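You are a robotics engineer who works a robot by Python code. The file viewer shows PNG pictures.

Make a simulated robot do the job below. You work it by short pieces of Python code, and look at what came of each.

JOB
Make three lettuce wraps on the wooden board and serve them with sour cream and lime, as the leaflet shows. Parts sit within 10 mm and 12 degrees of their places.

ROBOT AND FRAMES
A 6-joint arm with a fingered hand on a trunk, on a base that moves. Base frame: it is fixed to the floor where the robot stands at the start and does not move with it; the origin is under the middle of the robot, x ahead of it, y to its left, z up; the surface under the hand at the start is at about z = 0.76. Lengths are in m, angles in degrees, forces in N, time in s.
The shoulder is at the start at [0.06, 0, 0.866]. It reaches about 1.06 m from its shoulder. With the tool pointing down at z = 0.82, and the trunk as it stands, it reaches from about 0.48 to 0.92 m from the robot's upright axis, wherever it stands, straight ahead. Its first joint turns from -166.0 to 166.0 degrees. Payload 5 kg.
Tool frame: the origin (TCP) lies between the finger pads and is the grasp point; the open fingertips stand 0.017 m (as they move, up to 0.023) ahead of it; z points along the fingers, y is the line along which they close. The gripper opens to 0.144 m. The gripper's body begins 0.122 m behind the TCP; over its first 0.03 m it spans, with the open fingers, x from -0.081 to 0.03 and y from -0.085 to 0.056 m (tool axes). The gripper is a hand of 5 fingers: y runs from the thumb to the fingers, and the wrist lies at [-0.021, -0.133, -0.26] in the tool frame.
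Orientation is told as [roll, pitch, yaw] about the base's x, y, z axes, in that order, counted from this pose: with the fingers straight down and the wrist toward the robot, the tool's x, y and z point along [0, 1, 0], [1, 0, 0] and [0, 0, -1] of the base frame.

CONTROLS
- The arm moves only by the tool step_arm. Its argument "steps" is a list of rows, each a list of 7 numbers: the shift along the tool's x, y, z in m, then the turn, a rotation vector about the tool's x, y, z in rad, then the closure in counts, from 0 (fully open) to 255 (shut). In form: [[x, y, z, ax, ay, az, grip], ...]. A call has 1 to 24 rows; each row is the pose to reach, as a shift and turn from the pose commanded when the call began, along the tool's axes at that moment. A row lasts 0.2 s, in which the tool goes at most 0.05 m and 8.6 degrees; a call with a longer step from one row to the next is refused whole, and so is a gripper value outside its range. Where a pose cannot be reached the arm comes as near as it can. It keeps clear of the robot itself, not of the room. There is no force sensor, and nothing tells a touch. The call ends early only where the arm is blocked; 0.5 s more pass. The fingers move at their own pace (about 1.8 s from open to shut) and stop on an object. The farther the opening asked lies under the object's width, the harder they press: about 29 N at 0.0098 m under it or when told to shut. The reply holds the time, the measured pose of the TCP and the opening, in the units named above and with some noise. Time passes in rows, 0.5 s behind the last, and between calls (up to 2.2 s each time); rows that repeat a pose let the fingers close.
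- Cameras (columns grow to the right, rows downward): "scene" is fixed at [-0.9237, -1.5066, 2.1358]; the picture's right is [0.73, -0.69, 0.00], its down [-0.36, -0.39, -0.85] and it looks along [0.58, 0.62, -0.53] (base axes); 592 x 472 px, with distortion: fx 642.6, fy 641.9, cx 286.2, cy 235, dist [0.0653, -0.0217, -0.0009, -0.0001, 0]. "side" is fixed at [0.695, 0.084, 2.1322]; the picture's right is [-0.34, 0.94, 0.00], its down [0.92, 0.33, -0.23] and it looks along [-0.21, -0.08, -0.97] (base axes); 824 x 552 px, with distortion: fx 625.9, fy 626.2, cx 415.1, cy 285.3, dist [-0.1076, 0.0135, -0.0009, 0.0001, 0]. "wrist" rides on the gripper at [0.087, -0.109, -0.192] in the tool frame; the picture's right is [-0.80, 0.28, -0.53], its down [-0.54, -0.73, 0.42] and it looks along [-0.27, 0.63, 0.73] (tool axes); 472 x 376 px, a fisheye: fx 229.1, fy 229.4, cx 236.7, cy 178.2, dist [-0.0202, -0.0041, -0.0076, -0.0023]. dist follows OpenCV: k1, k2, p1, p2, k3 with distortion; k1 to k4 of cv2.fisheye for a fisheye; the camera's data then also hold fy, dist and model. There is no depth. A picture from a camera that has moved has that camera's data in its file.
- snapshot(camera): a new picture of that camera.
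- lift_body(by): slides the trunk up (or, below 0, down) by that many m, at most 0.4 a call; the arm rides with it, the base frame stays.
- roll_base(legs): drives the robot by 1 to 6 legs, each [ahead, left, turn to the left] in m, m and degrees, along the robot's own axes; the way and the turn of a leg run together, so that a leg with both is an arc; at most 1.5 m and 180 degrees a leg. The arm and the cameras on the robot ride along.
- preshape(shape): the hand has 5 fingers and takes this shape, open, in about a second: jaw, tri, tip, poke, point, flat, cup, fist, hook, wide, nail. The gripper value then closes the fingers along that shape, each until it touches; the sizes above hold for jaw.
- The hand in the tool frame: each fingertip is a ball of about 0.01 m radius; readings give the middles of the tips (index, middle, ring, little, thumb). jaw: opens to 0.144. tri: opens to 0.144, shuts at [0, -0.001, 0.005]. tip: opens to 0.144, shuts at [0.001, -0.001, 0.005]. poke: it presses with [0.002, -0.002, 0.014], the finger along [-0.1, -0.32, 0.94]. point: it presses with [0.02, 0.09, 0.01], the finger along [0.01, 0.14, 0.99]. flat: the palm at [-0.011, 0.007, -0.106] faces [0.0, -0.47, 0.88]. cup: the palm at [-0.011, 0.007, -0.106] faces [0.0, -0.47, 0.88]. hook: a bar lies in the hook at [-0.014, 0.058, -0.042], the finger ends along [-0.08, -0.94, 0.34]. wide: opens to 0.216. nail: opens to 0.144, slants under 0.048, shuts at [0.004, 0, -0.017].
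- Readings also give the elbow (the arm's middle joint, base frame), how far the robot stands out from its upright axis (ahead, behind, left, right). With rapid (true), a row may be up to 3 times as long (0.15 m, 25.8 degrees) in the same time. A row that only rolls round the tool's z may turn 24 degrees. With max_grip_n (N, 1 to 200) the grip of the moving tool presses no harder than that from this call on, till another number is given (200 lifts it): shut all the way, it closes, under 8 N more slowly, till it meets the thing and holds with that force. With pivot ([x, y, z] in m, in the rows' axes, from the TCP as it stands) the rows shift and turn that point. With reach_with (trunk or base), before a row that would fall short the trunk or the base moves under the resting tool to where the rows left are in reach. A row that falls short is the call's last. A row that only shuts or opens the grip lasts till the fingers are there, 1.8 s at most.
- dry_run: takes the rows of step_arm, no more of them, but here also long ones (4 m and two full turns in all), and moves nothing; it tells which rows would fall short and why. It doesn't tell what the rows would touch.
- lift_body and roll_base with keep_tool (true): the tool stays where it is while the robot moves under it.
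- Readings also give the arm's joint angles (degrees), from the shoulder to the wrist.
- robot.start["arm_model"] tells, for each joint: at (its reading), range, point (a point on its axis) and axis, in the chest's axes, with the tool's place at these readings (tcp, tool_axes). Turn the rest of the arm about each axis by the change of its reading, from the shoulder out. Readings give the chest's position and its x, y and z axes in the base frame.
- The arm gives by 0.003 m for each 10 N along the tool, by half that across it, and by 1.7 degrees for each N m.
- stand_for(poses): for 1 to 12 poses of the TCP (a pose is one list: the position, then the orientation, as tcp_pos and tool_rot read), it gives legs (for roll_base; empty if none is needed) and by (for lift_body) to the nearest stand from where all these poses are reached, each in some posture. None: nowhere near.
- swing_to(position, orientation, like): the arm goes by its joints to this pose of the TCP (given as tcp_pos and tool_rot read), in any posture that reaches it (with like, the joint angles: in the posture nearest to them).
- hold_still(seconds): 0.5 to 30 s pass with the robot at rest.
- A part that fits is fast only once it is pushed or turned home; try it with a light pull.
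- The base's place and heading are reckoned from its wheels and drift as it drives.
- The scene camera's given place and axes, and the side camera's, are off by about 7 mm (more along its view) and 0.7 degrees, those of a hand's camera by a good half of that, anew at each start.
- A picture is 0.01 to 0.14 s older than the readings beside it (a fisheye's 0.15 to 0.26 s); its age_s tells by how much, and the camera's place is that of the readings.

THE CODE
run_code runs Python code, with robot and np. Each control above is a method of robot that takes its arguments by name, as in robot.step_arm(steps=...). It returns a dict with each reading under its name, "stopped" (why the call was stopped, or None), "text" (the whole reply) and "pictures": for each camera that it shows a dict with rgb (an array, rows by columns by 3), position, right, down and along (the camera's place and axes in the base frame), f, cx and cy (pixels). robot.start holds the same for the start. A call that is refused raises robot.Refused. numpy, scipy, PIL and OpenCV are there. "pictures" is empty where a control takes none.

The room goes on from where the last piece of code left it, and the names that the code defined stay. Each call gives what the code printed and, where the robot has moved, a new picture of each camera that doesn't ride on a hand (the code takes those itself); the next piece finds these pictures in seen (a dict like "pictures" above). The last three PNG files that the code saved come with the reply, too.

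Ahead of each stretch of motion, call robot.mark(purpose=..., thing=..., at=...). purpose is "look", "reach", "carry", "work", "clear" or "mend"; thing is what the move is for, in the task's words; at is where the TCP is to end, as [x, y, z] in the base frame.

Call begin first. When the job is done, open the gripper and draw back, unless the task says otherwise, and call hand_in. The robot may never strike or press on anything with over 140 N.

Request:
begin()

```text
The code runs in /workdir/runs/start0.
time_s: 0.0
tcp_pos: [0.4958, 0.1342, 1.0763]
tool_rot: [0.0, 0.0, 0.0]
opening: 0.1436
shape: jaw
fingertips: [[0.0102, 0.0814, 0.0048], [-0.0162, 0.082, 0.0063], [-0.0391, 0.0827, 0.0008], [-0.0613, 0.0805, -0.0268], [-0.0004, -0.0829, 0.0032]]
joint angles: [-20.5, -17.9, 0.0, 96.0, -35.8, 79.5, -0.8]
elbow: [-0.0083, -0.0227, 1.2134]
trunk travel left (down, up): [-0.275, 0.315]
robot x, y, heading: [-0.0013, 0.0018, 0.1]
stands out: [0.603, 0.319, 0.319, 0.319]
chest position: [-0.0003, 0.0009, 0.8659]
chest axes: [[1.0, 0.0, -0.0003], [0.0, 1.0, -0.0006], [0.0003, 0.0006, 1.0]]
at 0 s; pictures: scene, side
```

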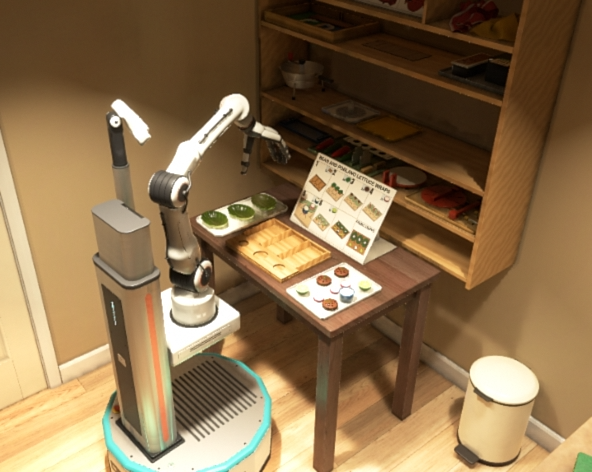

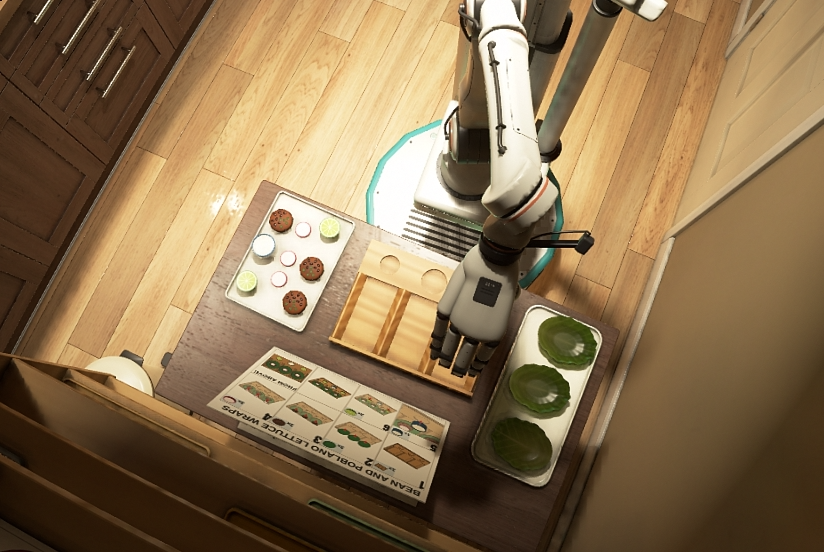

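```python
from PIL import Image
import cv2, os
print(robot.start.keys())
print(robot.start['arm_model'])
def save(p,name,box=None,sc=1):
    im=Image.fromarray(p['rgb'] if isinstance(p,dict) else p)
    if box: im=im.crop(box)
    if sc!=1: im=im.resize((int(im.width*sc),int(im.height*sc)),Image.LANCZOS)
    im.save(name)
P0=robot.start['pictures']
print({k:{a:b for a,b in v.items() if a!='rgb'} for k,v in P0.items()})
r=robot.snapshot(camera='wrist')
print(r.keys())
w=r['pictures']['wrist']
print({a:b for a,b in w.items() if a!='rgb'})
save(w,'w.png',sc=2.5)
save(P0['scene'],'sc.png',(180,130,450,350),5)
im=Image.fromarray(P0['side']['rgb']).crop((190,330,470,520)).resize((1400,950),Image.LANCZOS).rotate(180); im.save('sd.png')
```

```text
dict_keys(['stopped', 'text', 'time_s', 'tcp_pos', 'tool_rot', 'opening', 'shape', 'fingertips', 'joint angles', 'elbow', 'trunk travel left (down, up)', 'robot x, y, heading', 'stands out', 'chest position', 'chest axes', 'pictures', 'arm_model'])
{'at': [-20.5, -17.92, 0.0, 96.0, -35.75, 79.51, -0.8], 'range': [[-164.0, 164.0], [-84.0, 118.0], [0.0, 0.0], [2.0, 147.0], [-164.0, 164.0], [-164.0, 164.0], [-172.0, 172.0]], 'point': [[0.0598, -0.0004, -0.1714], [0.0598, -0.0005, 0.0003], [0.0291, -0.012, 0.1012], [-0.0074, -0.0258, 0.3488], [0.1054, 0.0163, 0.4143], [0.361, 0.1119, 0.472], [0.4031, 0.1119, 0.4161]], 'axis': [[0.0003, 0.0006, -1.0], [-0.3502, 0.9367, 0.0005], [0.0, 0.0, 0.0], [-0.3502, 0.9367, 0.0005], [0.9164, 0.3425, 0.2069], [0.3102, 0.8664, -0.3912], [0.6018, 0.0012, -0.7986]], 'slides': [False, False, False, False, False, False, False], 'tcp': [0.4943, 0.1335, 0.2119], 'tool_axes': [[-0.0005, 1.0, 0.0011], [1.0, 0.0005, 0.0], [0.0, 0.0011, -1.0]]}
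{'scene': {'position': array([-0.9237, -1.5066,  2.1358]), 'right': array([ 0.7285, -0.685 ,  0.    ]), 'down': array([-0.365 , -0.3882, -0.8462]), 'along': array([ 0.5796,  0.6165, -0.5329]), 'f': 642.6, 'cx': 286.2, 'cy': 235.0, 'fy': 641.9, 'dist': array([ 0.0653, -0.0217, -0.0009, -0.0001,  0.    ]), 'model': 'radial', 'age_s': 0.057}, 'wrist': {'position': array([0.3868, 0.2213, 1.2688]), 'right': array([ 0.2848, -0.7955,  0.5348]), 'down': array([-0.7258, -0.5434, -0.4218]), 'along': array([ 0.6261, -0.2681, -0.7322]), 'f': 229.1, 'cx': 236.7, 'cy': 178.2, 'fy': 229.4, 'dist': array([-0.0202, -0.0041, -0.0076, -0.0023]), 'model': 'fisheye', 'age_s': 0.224}, 'side': {'position': array([0.695 , 0.084 , 2.1322]), 'right': array([-0.3392,  0.9407,  0.    ]), 'down': array([ 0.9165,  0.3305, -0.2253]), 'along': array([-0.2119, -0.0764, -0.9743]), 'f': 625.9, 'cx': 415.1, 'cy': 285.3, 'fy': 626.2, 'dist': array([-1.076e-01,  1.350e-02, -9.000e-04,  1.000e-04,  0.000e+00]), 'model': 'radial', 'age_s': 0.1}}
dict_keys(['stopped', 'text', 'taken', 'pictures'])
{'position': array([0.3868, 0.2213, 1.2688]), 'right': array([ 0.2848, -0.7955,  0.5348]), 'down': array([-0.7258, -0.5434, -0.4218]), 'along': array([ 0.6261, -0.2681, -0.7322]), 'f': 229.1, 'cx': 236.7, 'cy': 178.2, 'fy': 229.4, 'dist': array([-0.0202, -0.0041, -0.0076, -0.0023]), 'model': 'fisheye', 'age_s': 0.224}
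at 0 s; pictures: w.png, sc.png, sd.png
```

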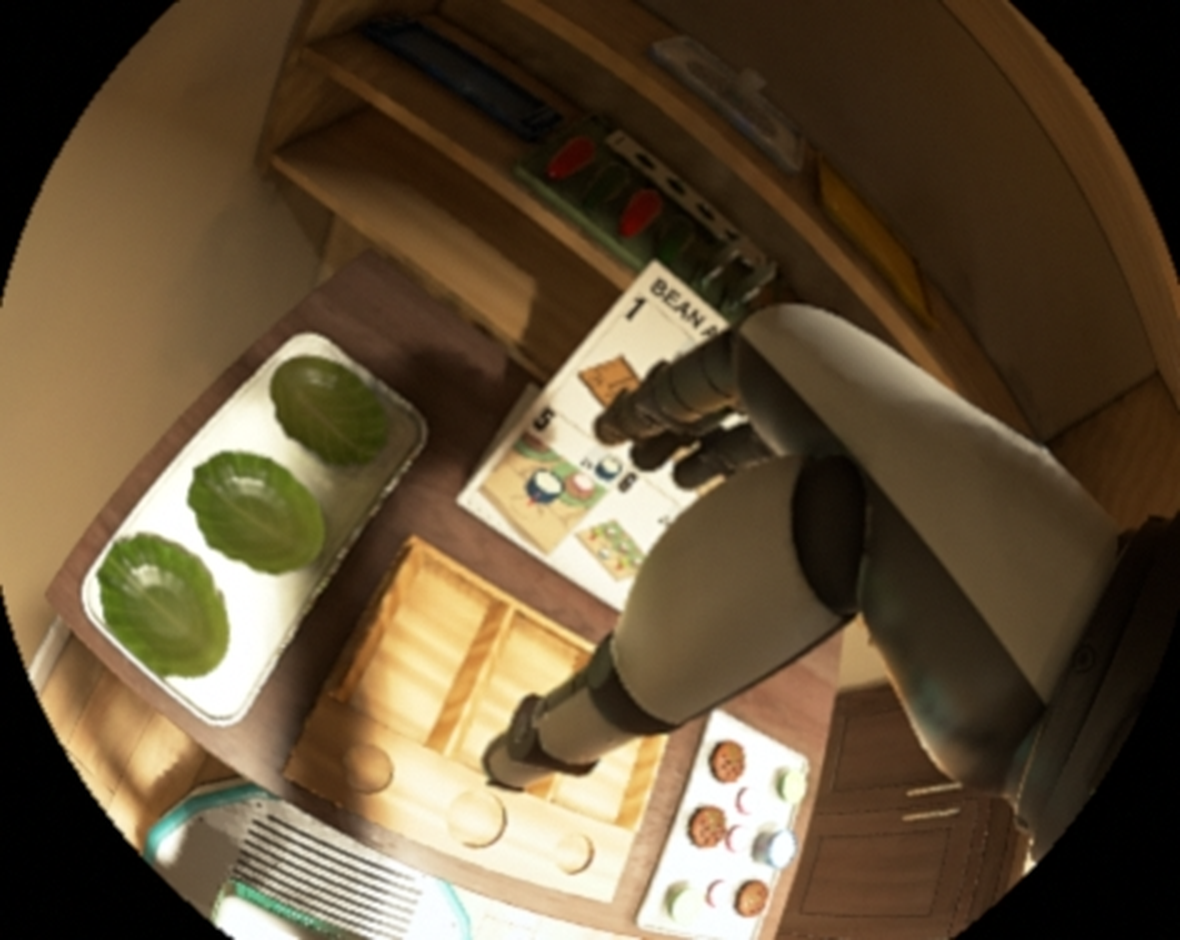

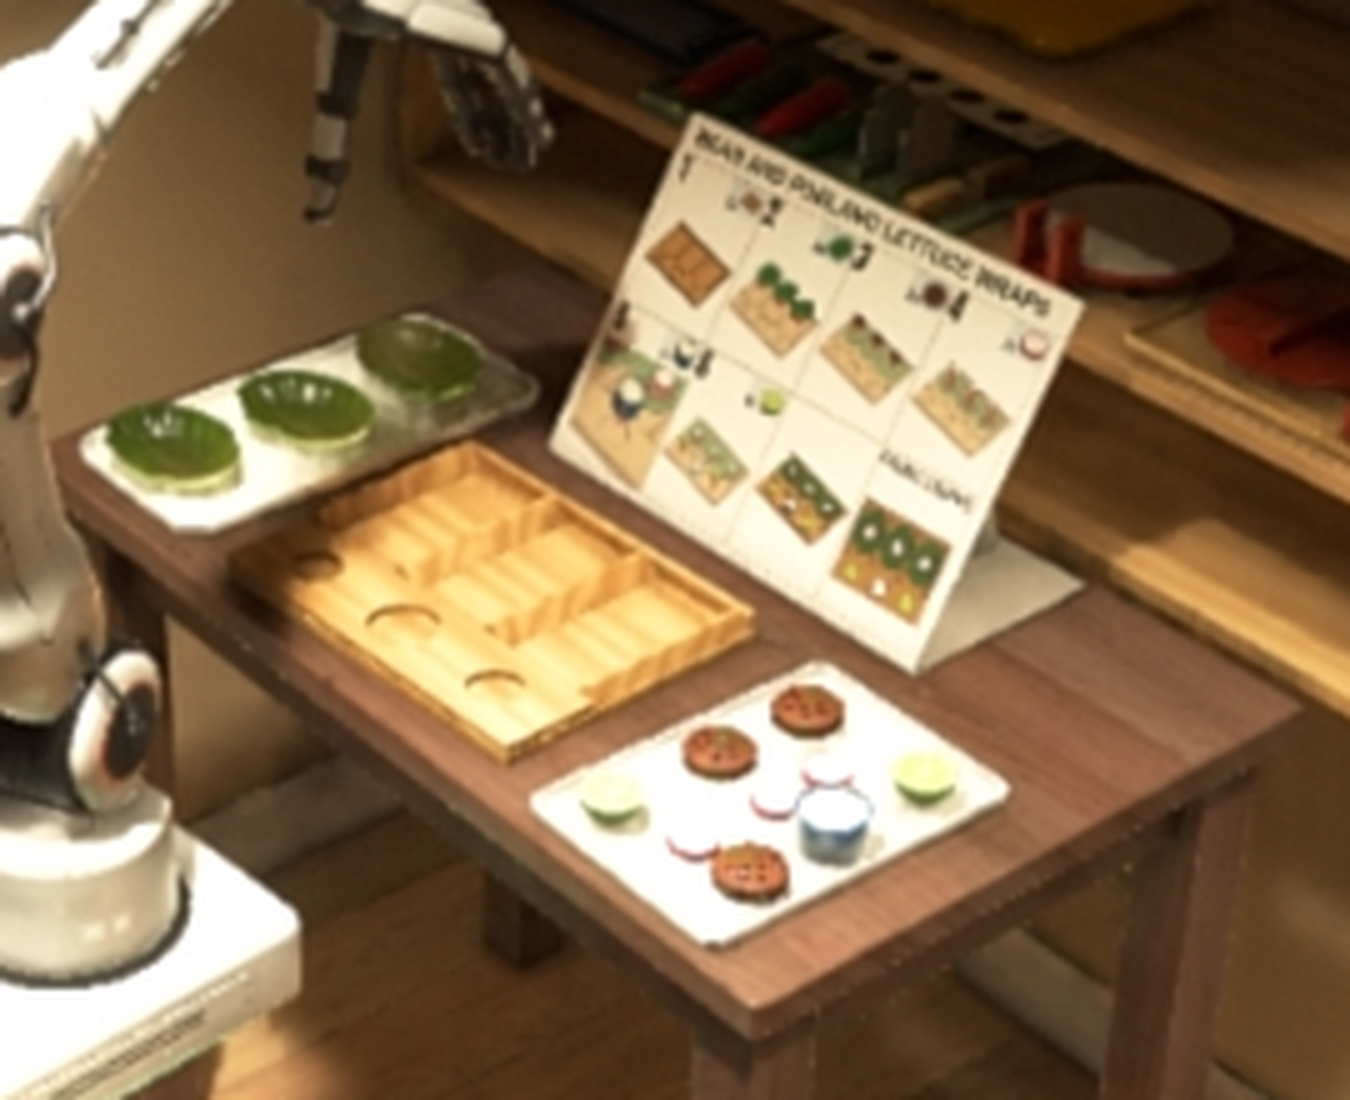

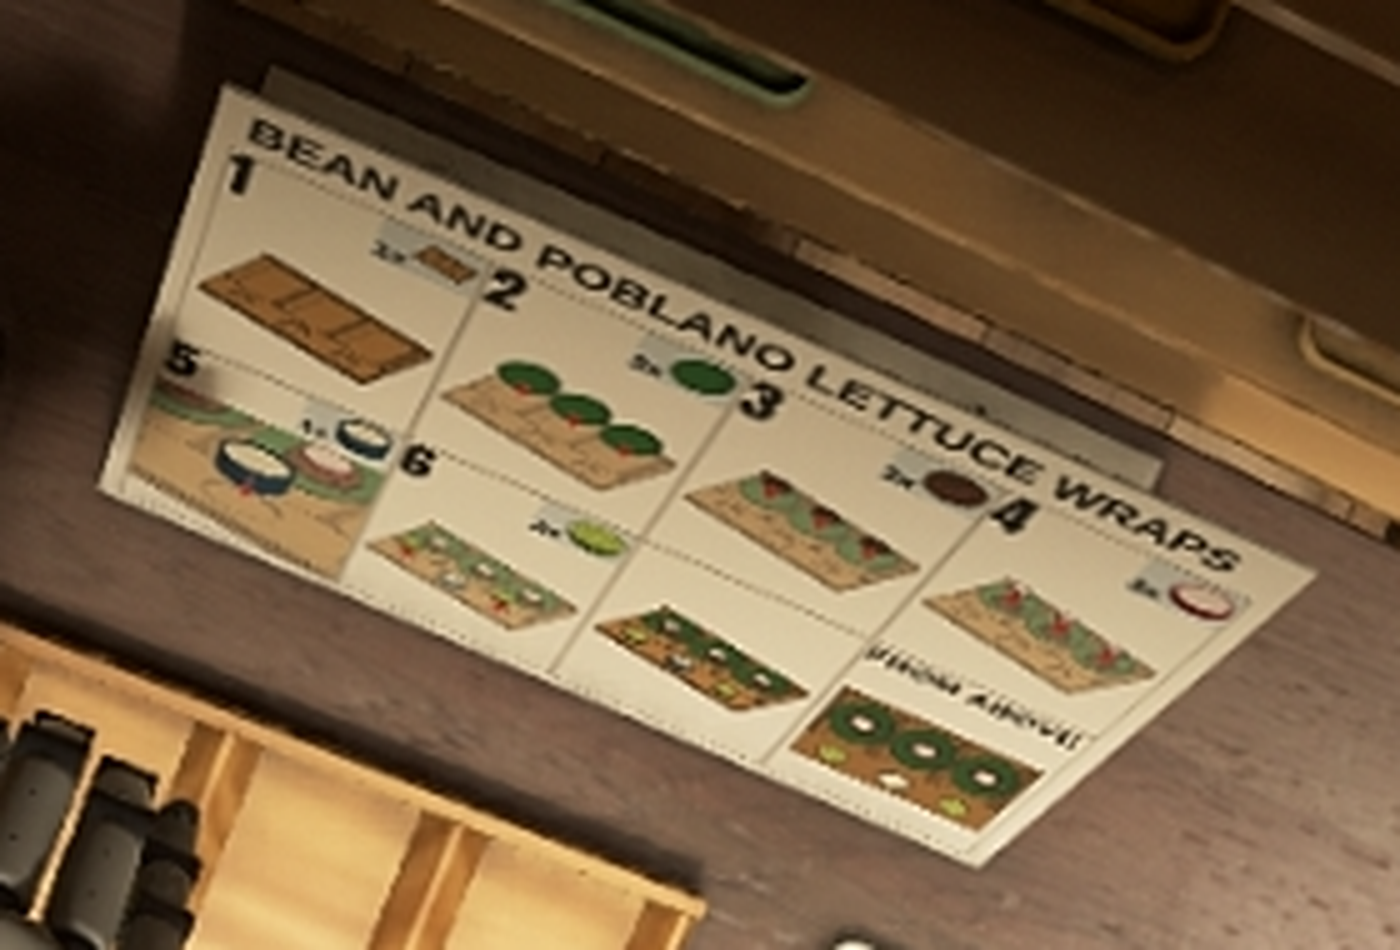

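```python
def avg(cam,n=8):
    ps=[robot.snapshot(camera=cam)['pictures'][cam] for i in range(n)]
    p=dict(ps[-1]); p['rgb']=np.clip(np.mean([q['rgb'].astype(float) for q in ps],0)+.5,0,255).astype(np.uint8); return p
def Kd(p):
    return np.array([[p['f'],0,p['cx']],[0,p['fy'],p['cy']],[0,0,1.]]),np.array(p['dist'],float)
def Rc(p):
    R=np.array([p['right'],p['down'],p['along']],float)
    U,S,Vt=np.linalg.svd(R); return U@Vt
def proj(p,X):
    X=np.atleast_2d(np.array(X,float)); c=(X-p['position'])@Rc(p).T
    K,d=Kd(p)
    if p['model']=='fisheye':
        r=np.hypot(c[:,0],c[:,1]); th=np.arctan2(r,c[:,2])
        td=th*(1+d[0]*th**2+d[1]*th**4+d[2]*th**6+d[3]*th**8)
        s=td/np.maximum(r,1e-9)
        return np.stack([K[0,0]*c[:,0]*s+K[0,2],K[1,1]*c[:,1]*s+K[1,2]],1)
    x=c[:,0]/c[:,2];y=c[:,1]/c[:,2];r2=x*x+y*y
    k=1+d[0]*r2+d[1]*r2**2+d[4]*r2**3
    xd=x*k+2*d[2]*x*y+d[3]*(r2+2*x*x); yd=y*k+d[2]*(r2+2*y*y)+2*d[3]*x*y
    return np.stack([K[0,0]*xd+K[0,2],K[1,1]*yd+K[1,2]],1)
def ray(p,uv):
    K,d=Kd(p); uv=np.array(uv,float).reshape(-1,1,2)
    if p['model']=='fisheye':
        m=(uv[:,0]-K[:2,2])/[K[0,0],K[1,1]]; td=np.linalg.norm(m,axis=1); th=td.copy()
        for i in range(30): th=td/(1+d[0]*th**2+d[1]*th**4+d[2]*th**6+d[3]*th**8)
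        v=np.c_[m/np.maximum(td,1e-9)[:,None]*np.sin(th)[:,None],np.cos(th)]
    else:
        m=cv2.undistortPoints(uv,K,d)[:,0]; v=np.c_[m,np.ones(len(m))]
    v=v@Rc(p); return v/np.linalg.norm(v,axis=1)[:,None]
def onz(p,uv,z):
    v=ray(p,uv); t=(z-p['position'][2])/v[:,2]; return p['position']+v*t[:,None]
def tri(obs):
    A=np.zeros((3,3));b=np.zeros(3)
    for p,uv in obs:
        v=ray(p,uv)[0];M=np.eye(3)-np.outer(v,v);A+=M;b+=M@p['position']
    X=np.linalg.solve(A,b)
    return X,[np.round(proj(p,X)[0]-uv,1) for p,uv in obs]
def ortho(p,z,x0,x1,y0,y1,res=0.0005,grid=0.05):
    # picture: up = +x, left = +y
    xs=np.arange(x1,x0,-res); ys=np.arange(y1,y0,-res)
    X,Y=np.meshgrid(xs,ys,indexing='ij')
    uv=proj(p,np.c_[X.ravel(),Y.ravel(),np.full(X.size,z)]).reshape(*X.shape,2).astype(np.float32)
    im=cv2.remap(p['rgb'],uv[...,0],uv[...,1],cv2.INTER_CUBIC)
    im=np.ascontiguousarray(im)
    if grid:
        for x in np.arange(np.ceil(x0/grid)*grid,x1,grid):
            r=int(round((x1-x)/res)); cv2.line(im,(0,r),(12,r),(0,255,255),1); cv2.putText(im,'%.2f'%x,(14,r+4),0,0.4,(0,255,255),1)
            for y in np.arange(np.ceil(y0/grid)*grid,y1,grid):
                c=int(round((y1-y)/res)); cv2.drawMarker(im,(c,r),(0,255,255),cv2.MARKER_CROSS,5,1)
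        for y in np.arange(np.ceil(y0/grid)*grid,y1,grid):
            c=int(round((y1-y)/res)); cv2.putText(im,'%.2f'%y,(c-15,12),0,0.4,(0,255,255),1)
    return im
S0=avg('side',12); C0=avg('scene',12); W0=avg('wrist',12)
def rect(p,quad,W=1500,H=900):
    M=cv2.getPerspectiveTransform(np.float32(quad),np.float32([[20,20],[W-20,20],[W-20,H-20],[20,H-20]]))
    return cv2.warpPerspective(p['rgb'],M,(W,H),flags=cv2.INTER_LANCZOS4)
qs=[(470-224/5,520-84/5),(470-1318/5,520-572/5),(470-982/5,520-866/5),(470-97/5,520-490/5)]
qs=[(a-.5,b-.5) for a,b in qs]
qc=[(180+694/5,130+113/5),(180+1083/5,130+303/5),(180+918/5,130+668/5),(180+549/5,130+445/5)]
qc=[(a-.5,b-.5) for a,b in qc]
save(rect(S0,qs),'l1.png'); save(rect(C0,qc),'l2.png')
for a,b in zip(qs,qc): print(tri([(S0,a),(C0,b)]))
save(ortho(S0,0.77,0.2,0.85,-0.5,0.5,0.0007),'o.png')
```

```text
(array([0.80494125, 0.141399  , 1.03122891]), [array([ 0.3, -0.1]), array([ 0.1, -0. ])])
(array([ 0.78310758, -0.27525153,  1.02767088]), [array([ 0.5, -0.2]), array([ 0.3, -0.1])])
(array([ 0.6337836 , -0.26872962,  0.77242586]), [array([ 0.3, -0.1]), array([ 0.2, -0. ])])
(array([0.65353366, 0.1498293 , 0.7761451 ]), [array([ 0.7, -0.3]), array([0.4, 0. ])])
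at 0 s; pictures: l1.png, l2.png, o.png
```

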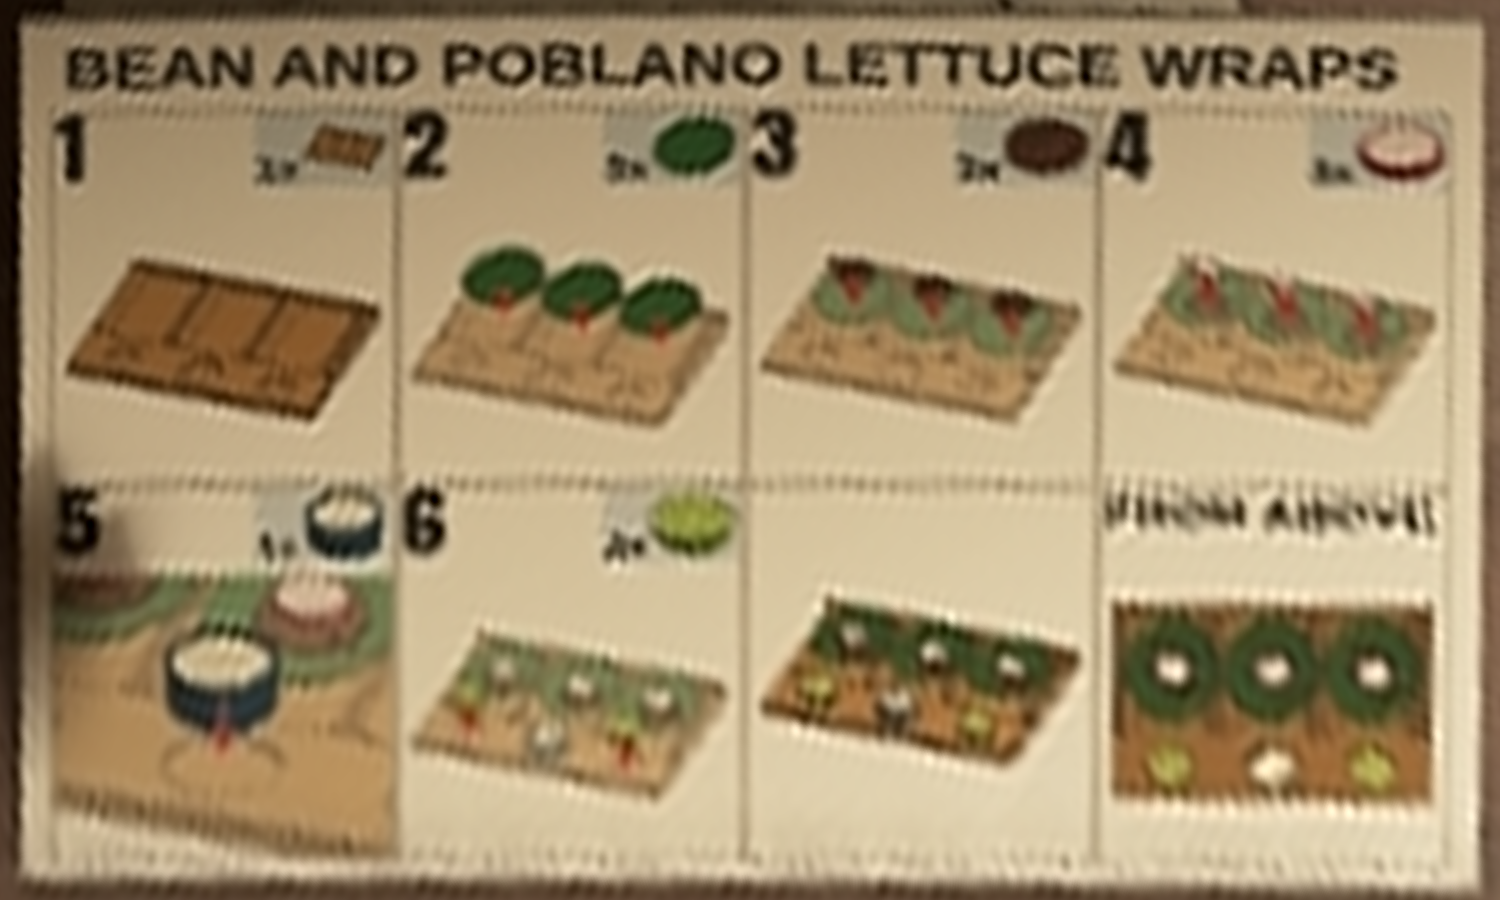

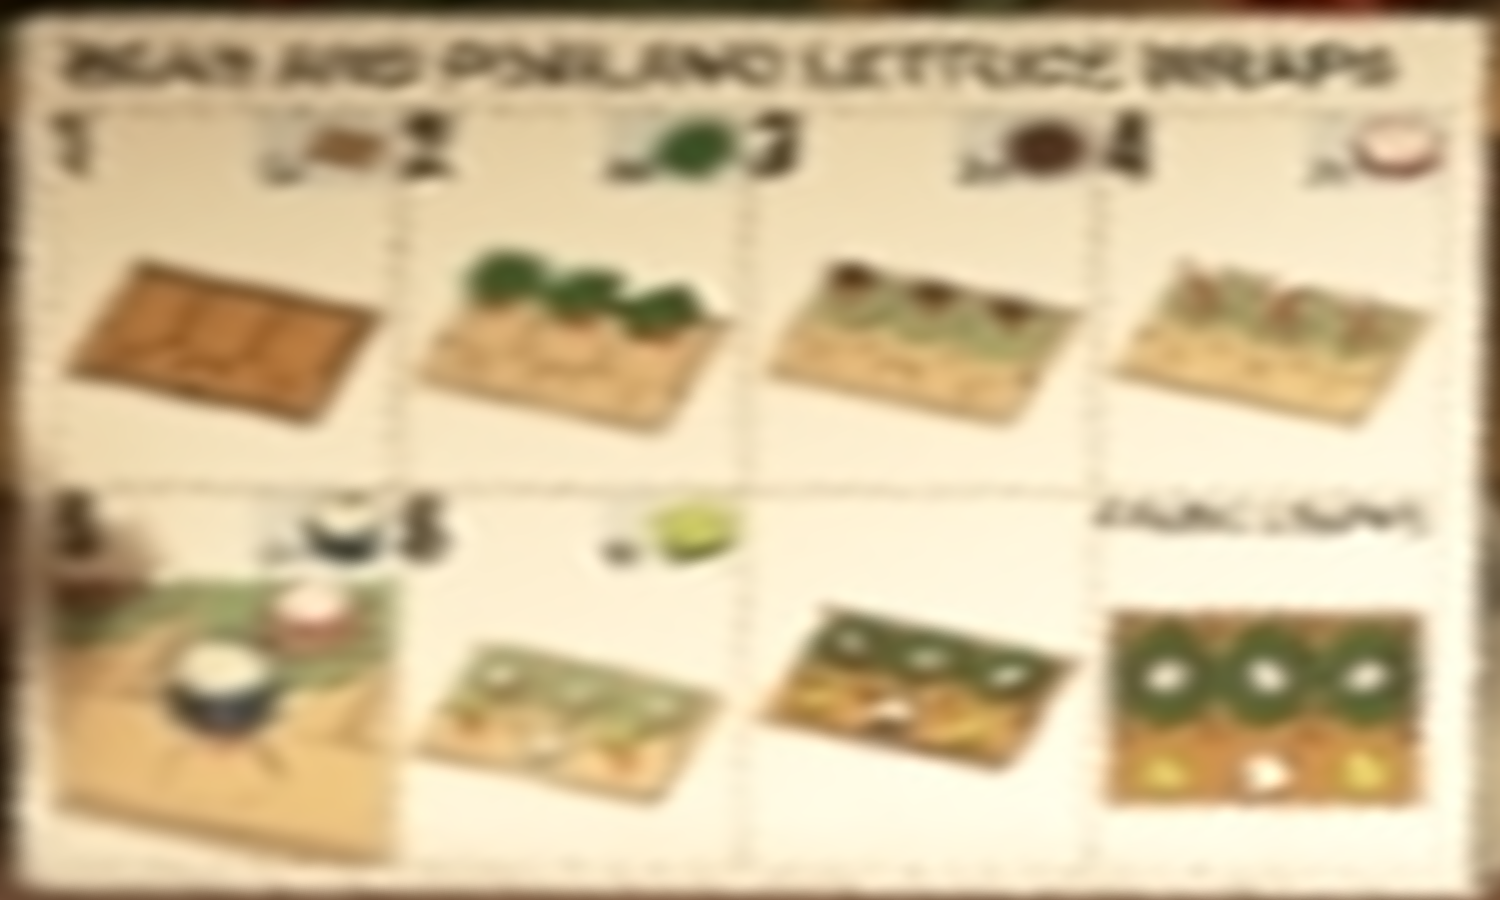

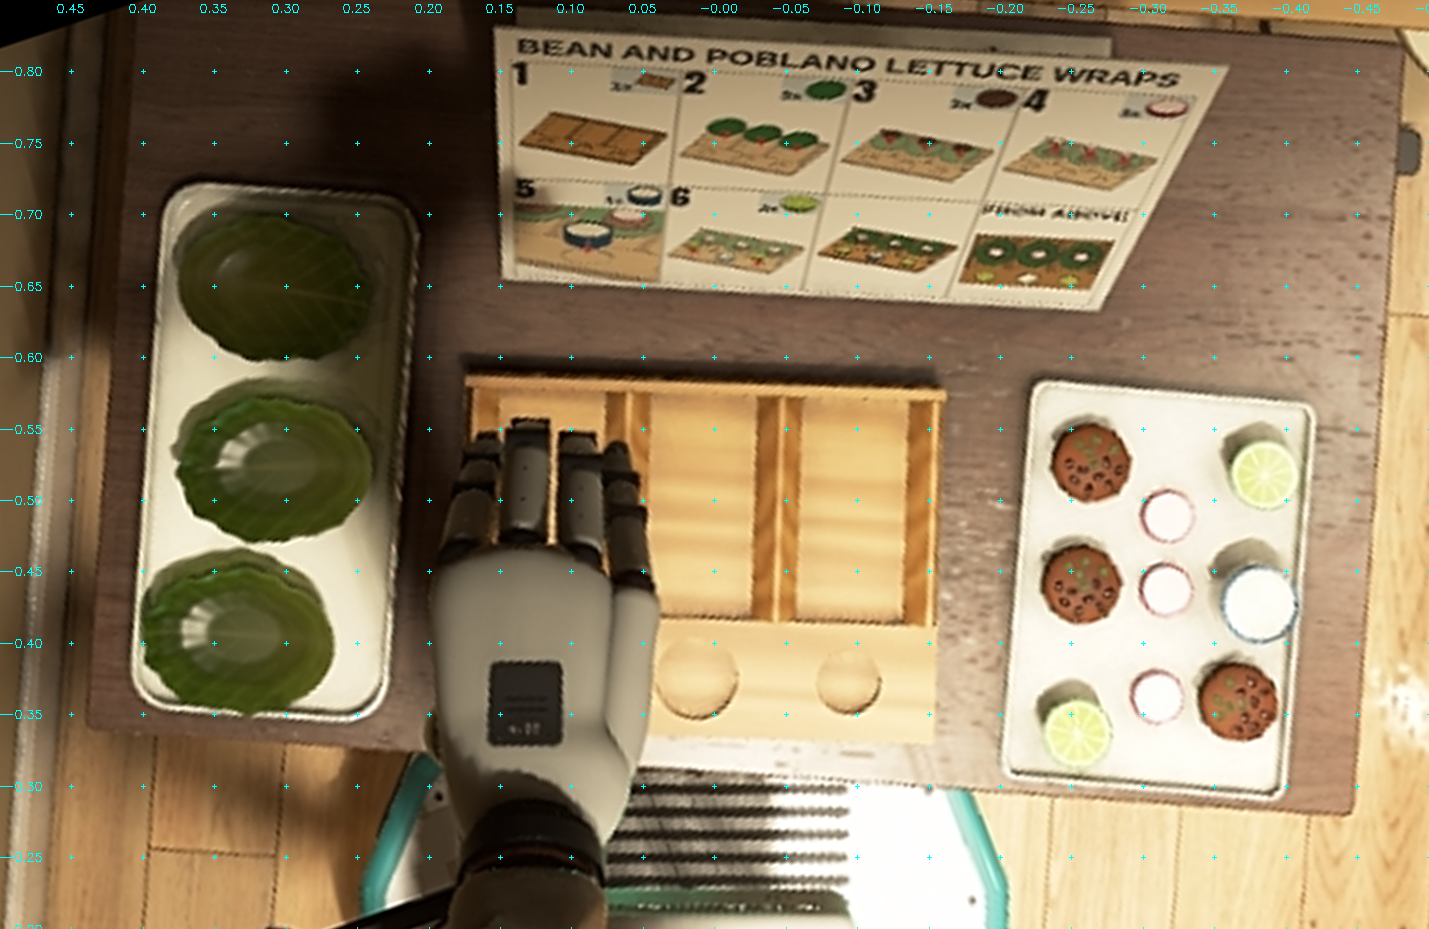

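```python
def gam(im,g=0.6): return (255*(im/255.)**g).astype(np.uint8)
save(gam(ortho(S0,0.79,0.32,0.74,0.17,0.45,0.0004)),'o1.png')
save(gam(W0['rgb']),'o2.png',(20,120,190,300),7)
save(gam(C0['rgb'],0.7),'o3.png',(190,180,300,245),12)
```

```text
at 0 s; pictures: o1.png, o2.png, o3.png
```

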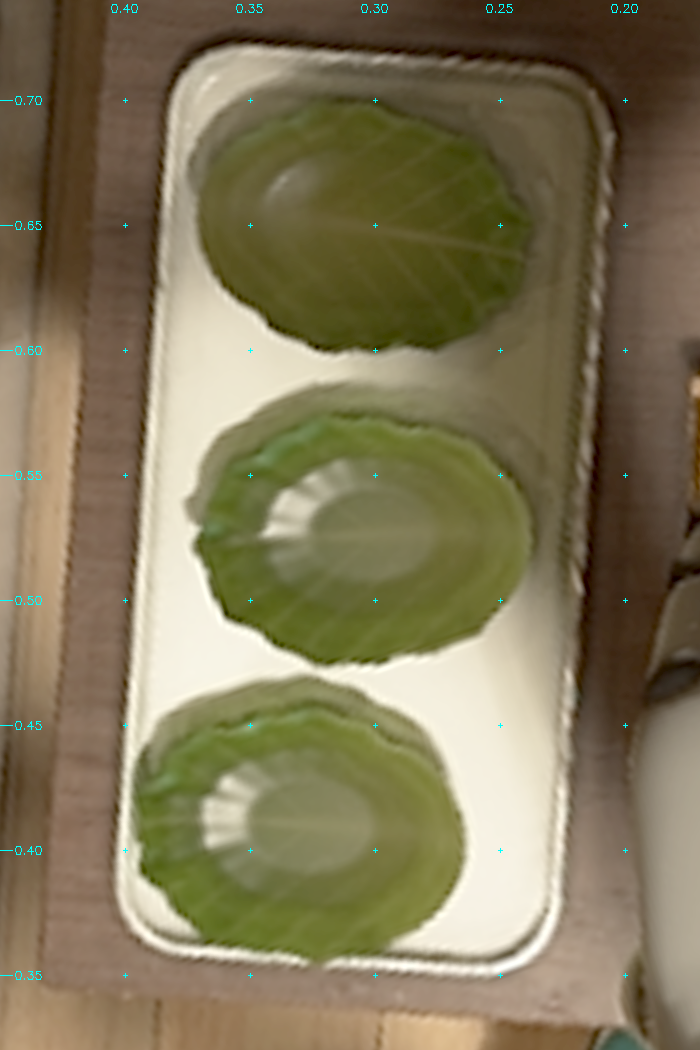

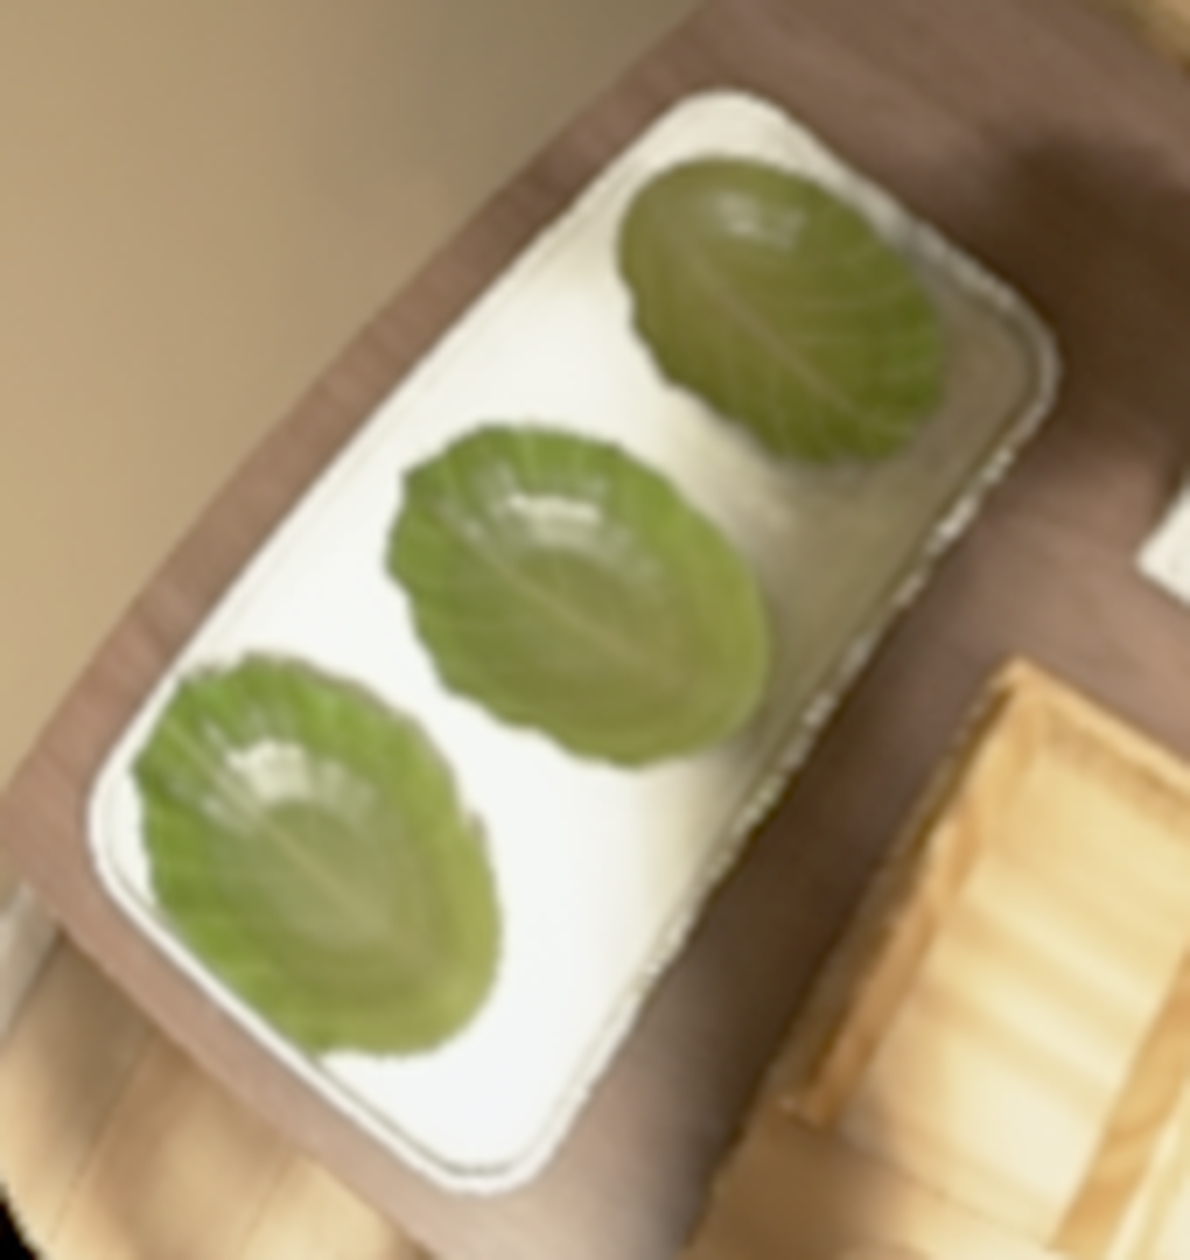

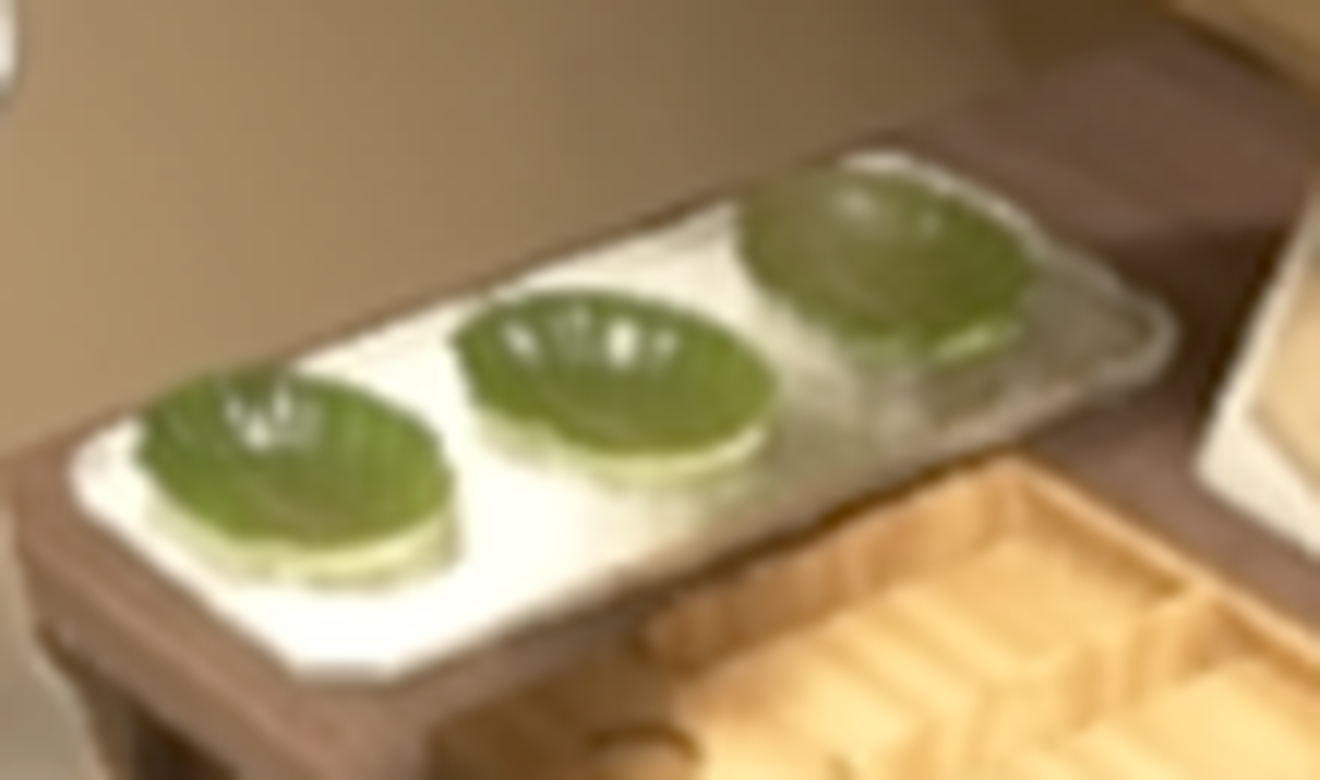

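```python
def zoom(p,box,sc,name,g=1.0,step=10,pts=None):
    x0,y0,x1,y1=box
    M=np.float32([[sc,0,-x0*sc],[0,sc,-y0*sc]])
    im=cv2.warpAffine(gam(p['rgb'],g),M,(int((x1-x0)*sc),int((y1-y0)*sc)),flags=cv2.INTER_CUBIC)
    if step:
        for x in range(int(np.ceil(x0/step)*step),x1,step):
            c=int((x-x0)*sc); cv2.line(im,(c,0),(c,8),(0,255,255),1); cv2.putText(im,str(x),(c-12,20),0,0.38,(0,255,255),1)
        for y in range(int(np.ceil(y0/step)*step),y1,step):
            c=int((y-y0)*sc); cv2.line(im,(0,c),(8,c),(0,255,255),1); cv2.putText(im,str(y),(10,c+4),0,0.38,(0,255,255),1)
    if pts is not None:
        for u,v in pts: cv2.circle(im,(int(round((u-x0)*sc)),int(round((v-y0)*sc))),1,(255,0,255),-1)
    if name: save(im,name)
    return im
zoom(S0,(210,170,490,410),5,'z1.png',1.2);
zoom(C0,(220,200,400,340),8,'z2.png',1.2);
zoom(W0,(100,190,340,376),6,'z3.png',1.2);
print(onz(S0,[(665,240),(600,420),(570,500),(722,55)],0.0))
```

```text
[[-0.23371869  0.71106335  0.        ]
 [ 0.45877168  0.66288957  0.        ]
 [ 0.74211275  0.64455036  0.        ]
 [-1.07322074  0.7511847   0.        ]]
at 0 s; pictures: z1.png, z2.png, z3.png
```

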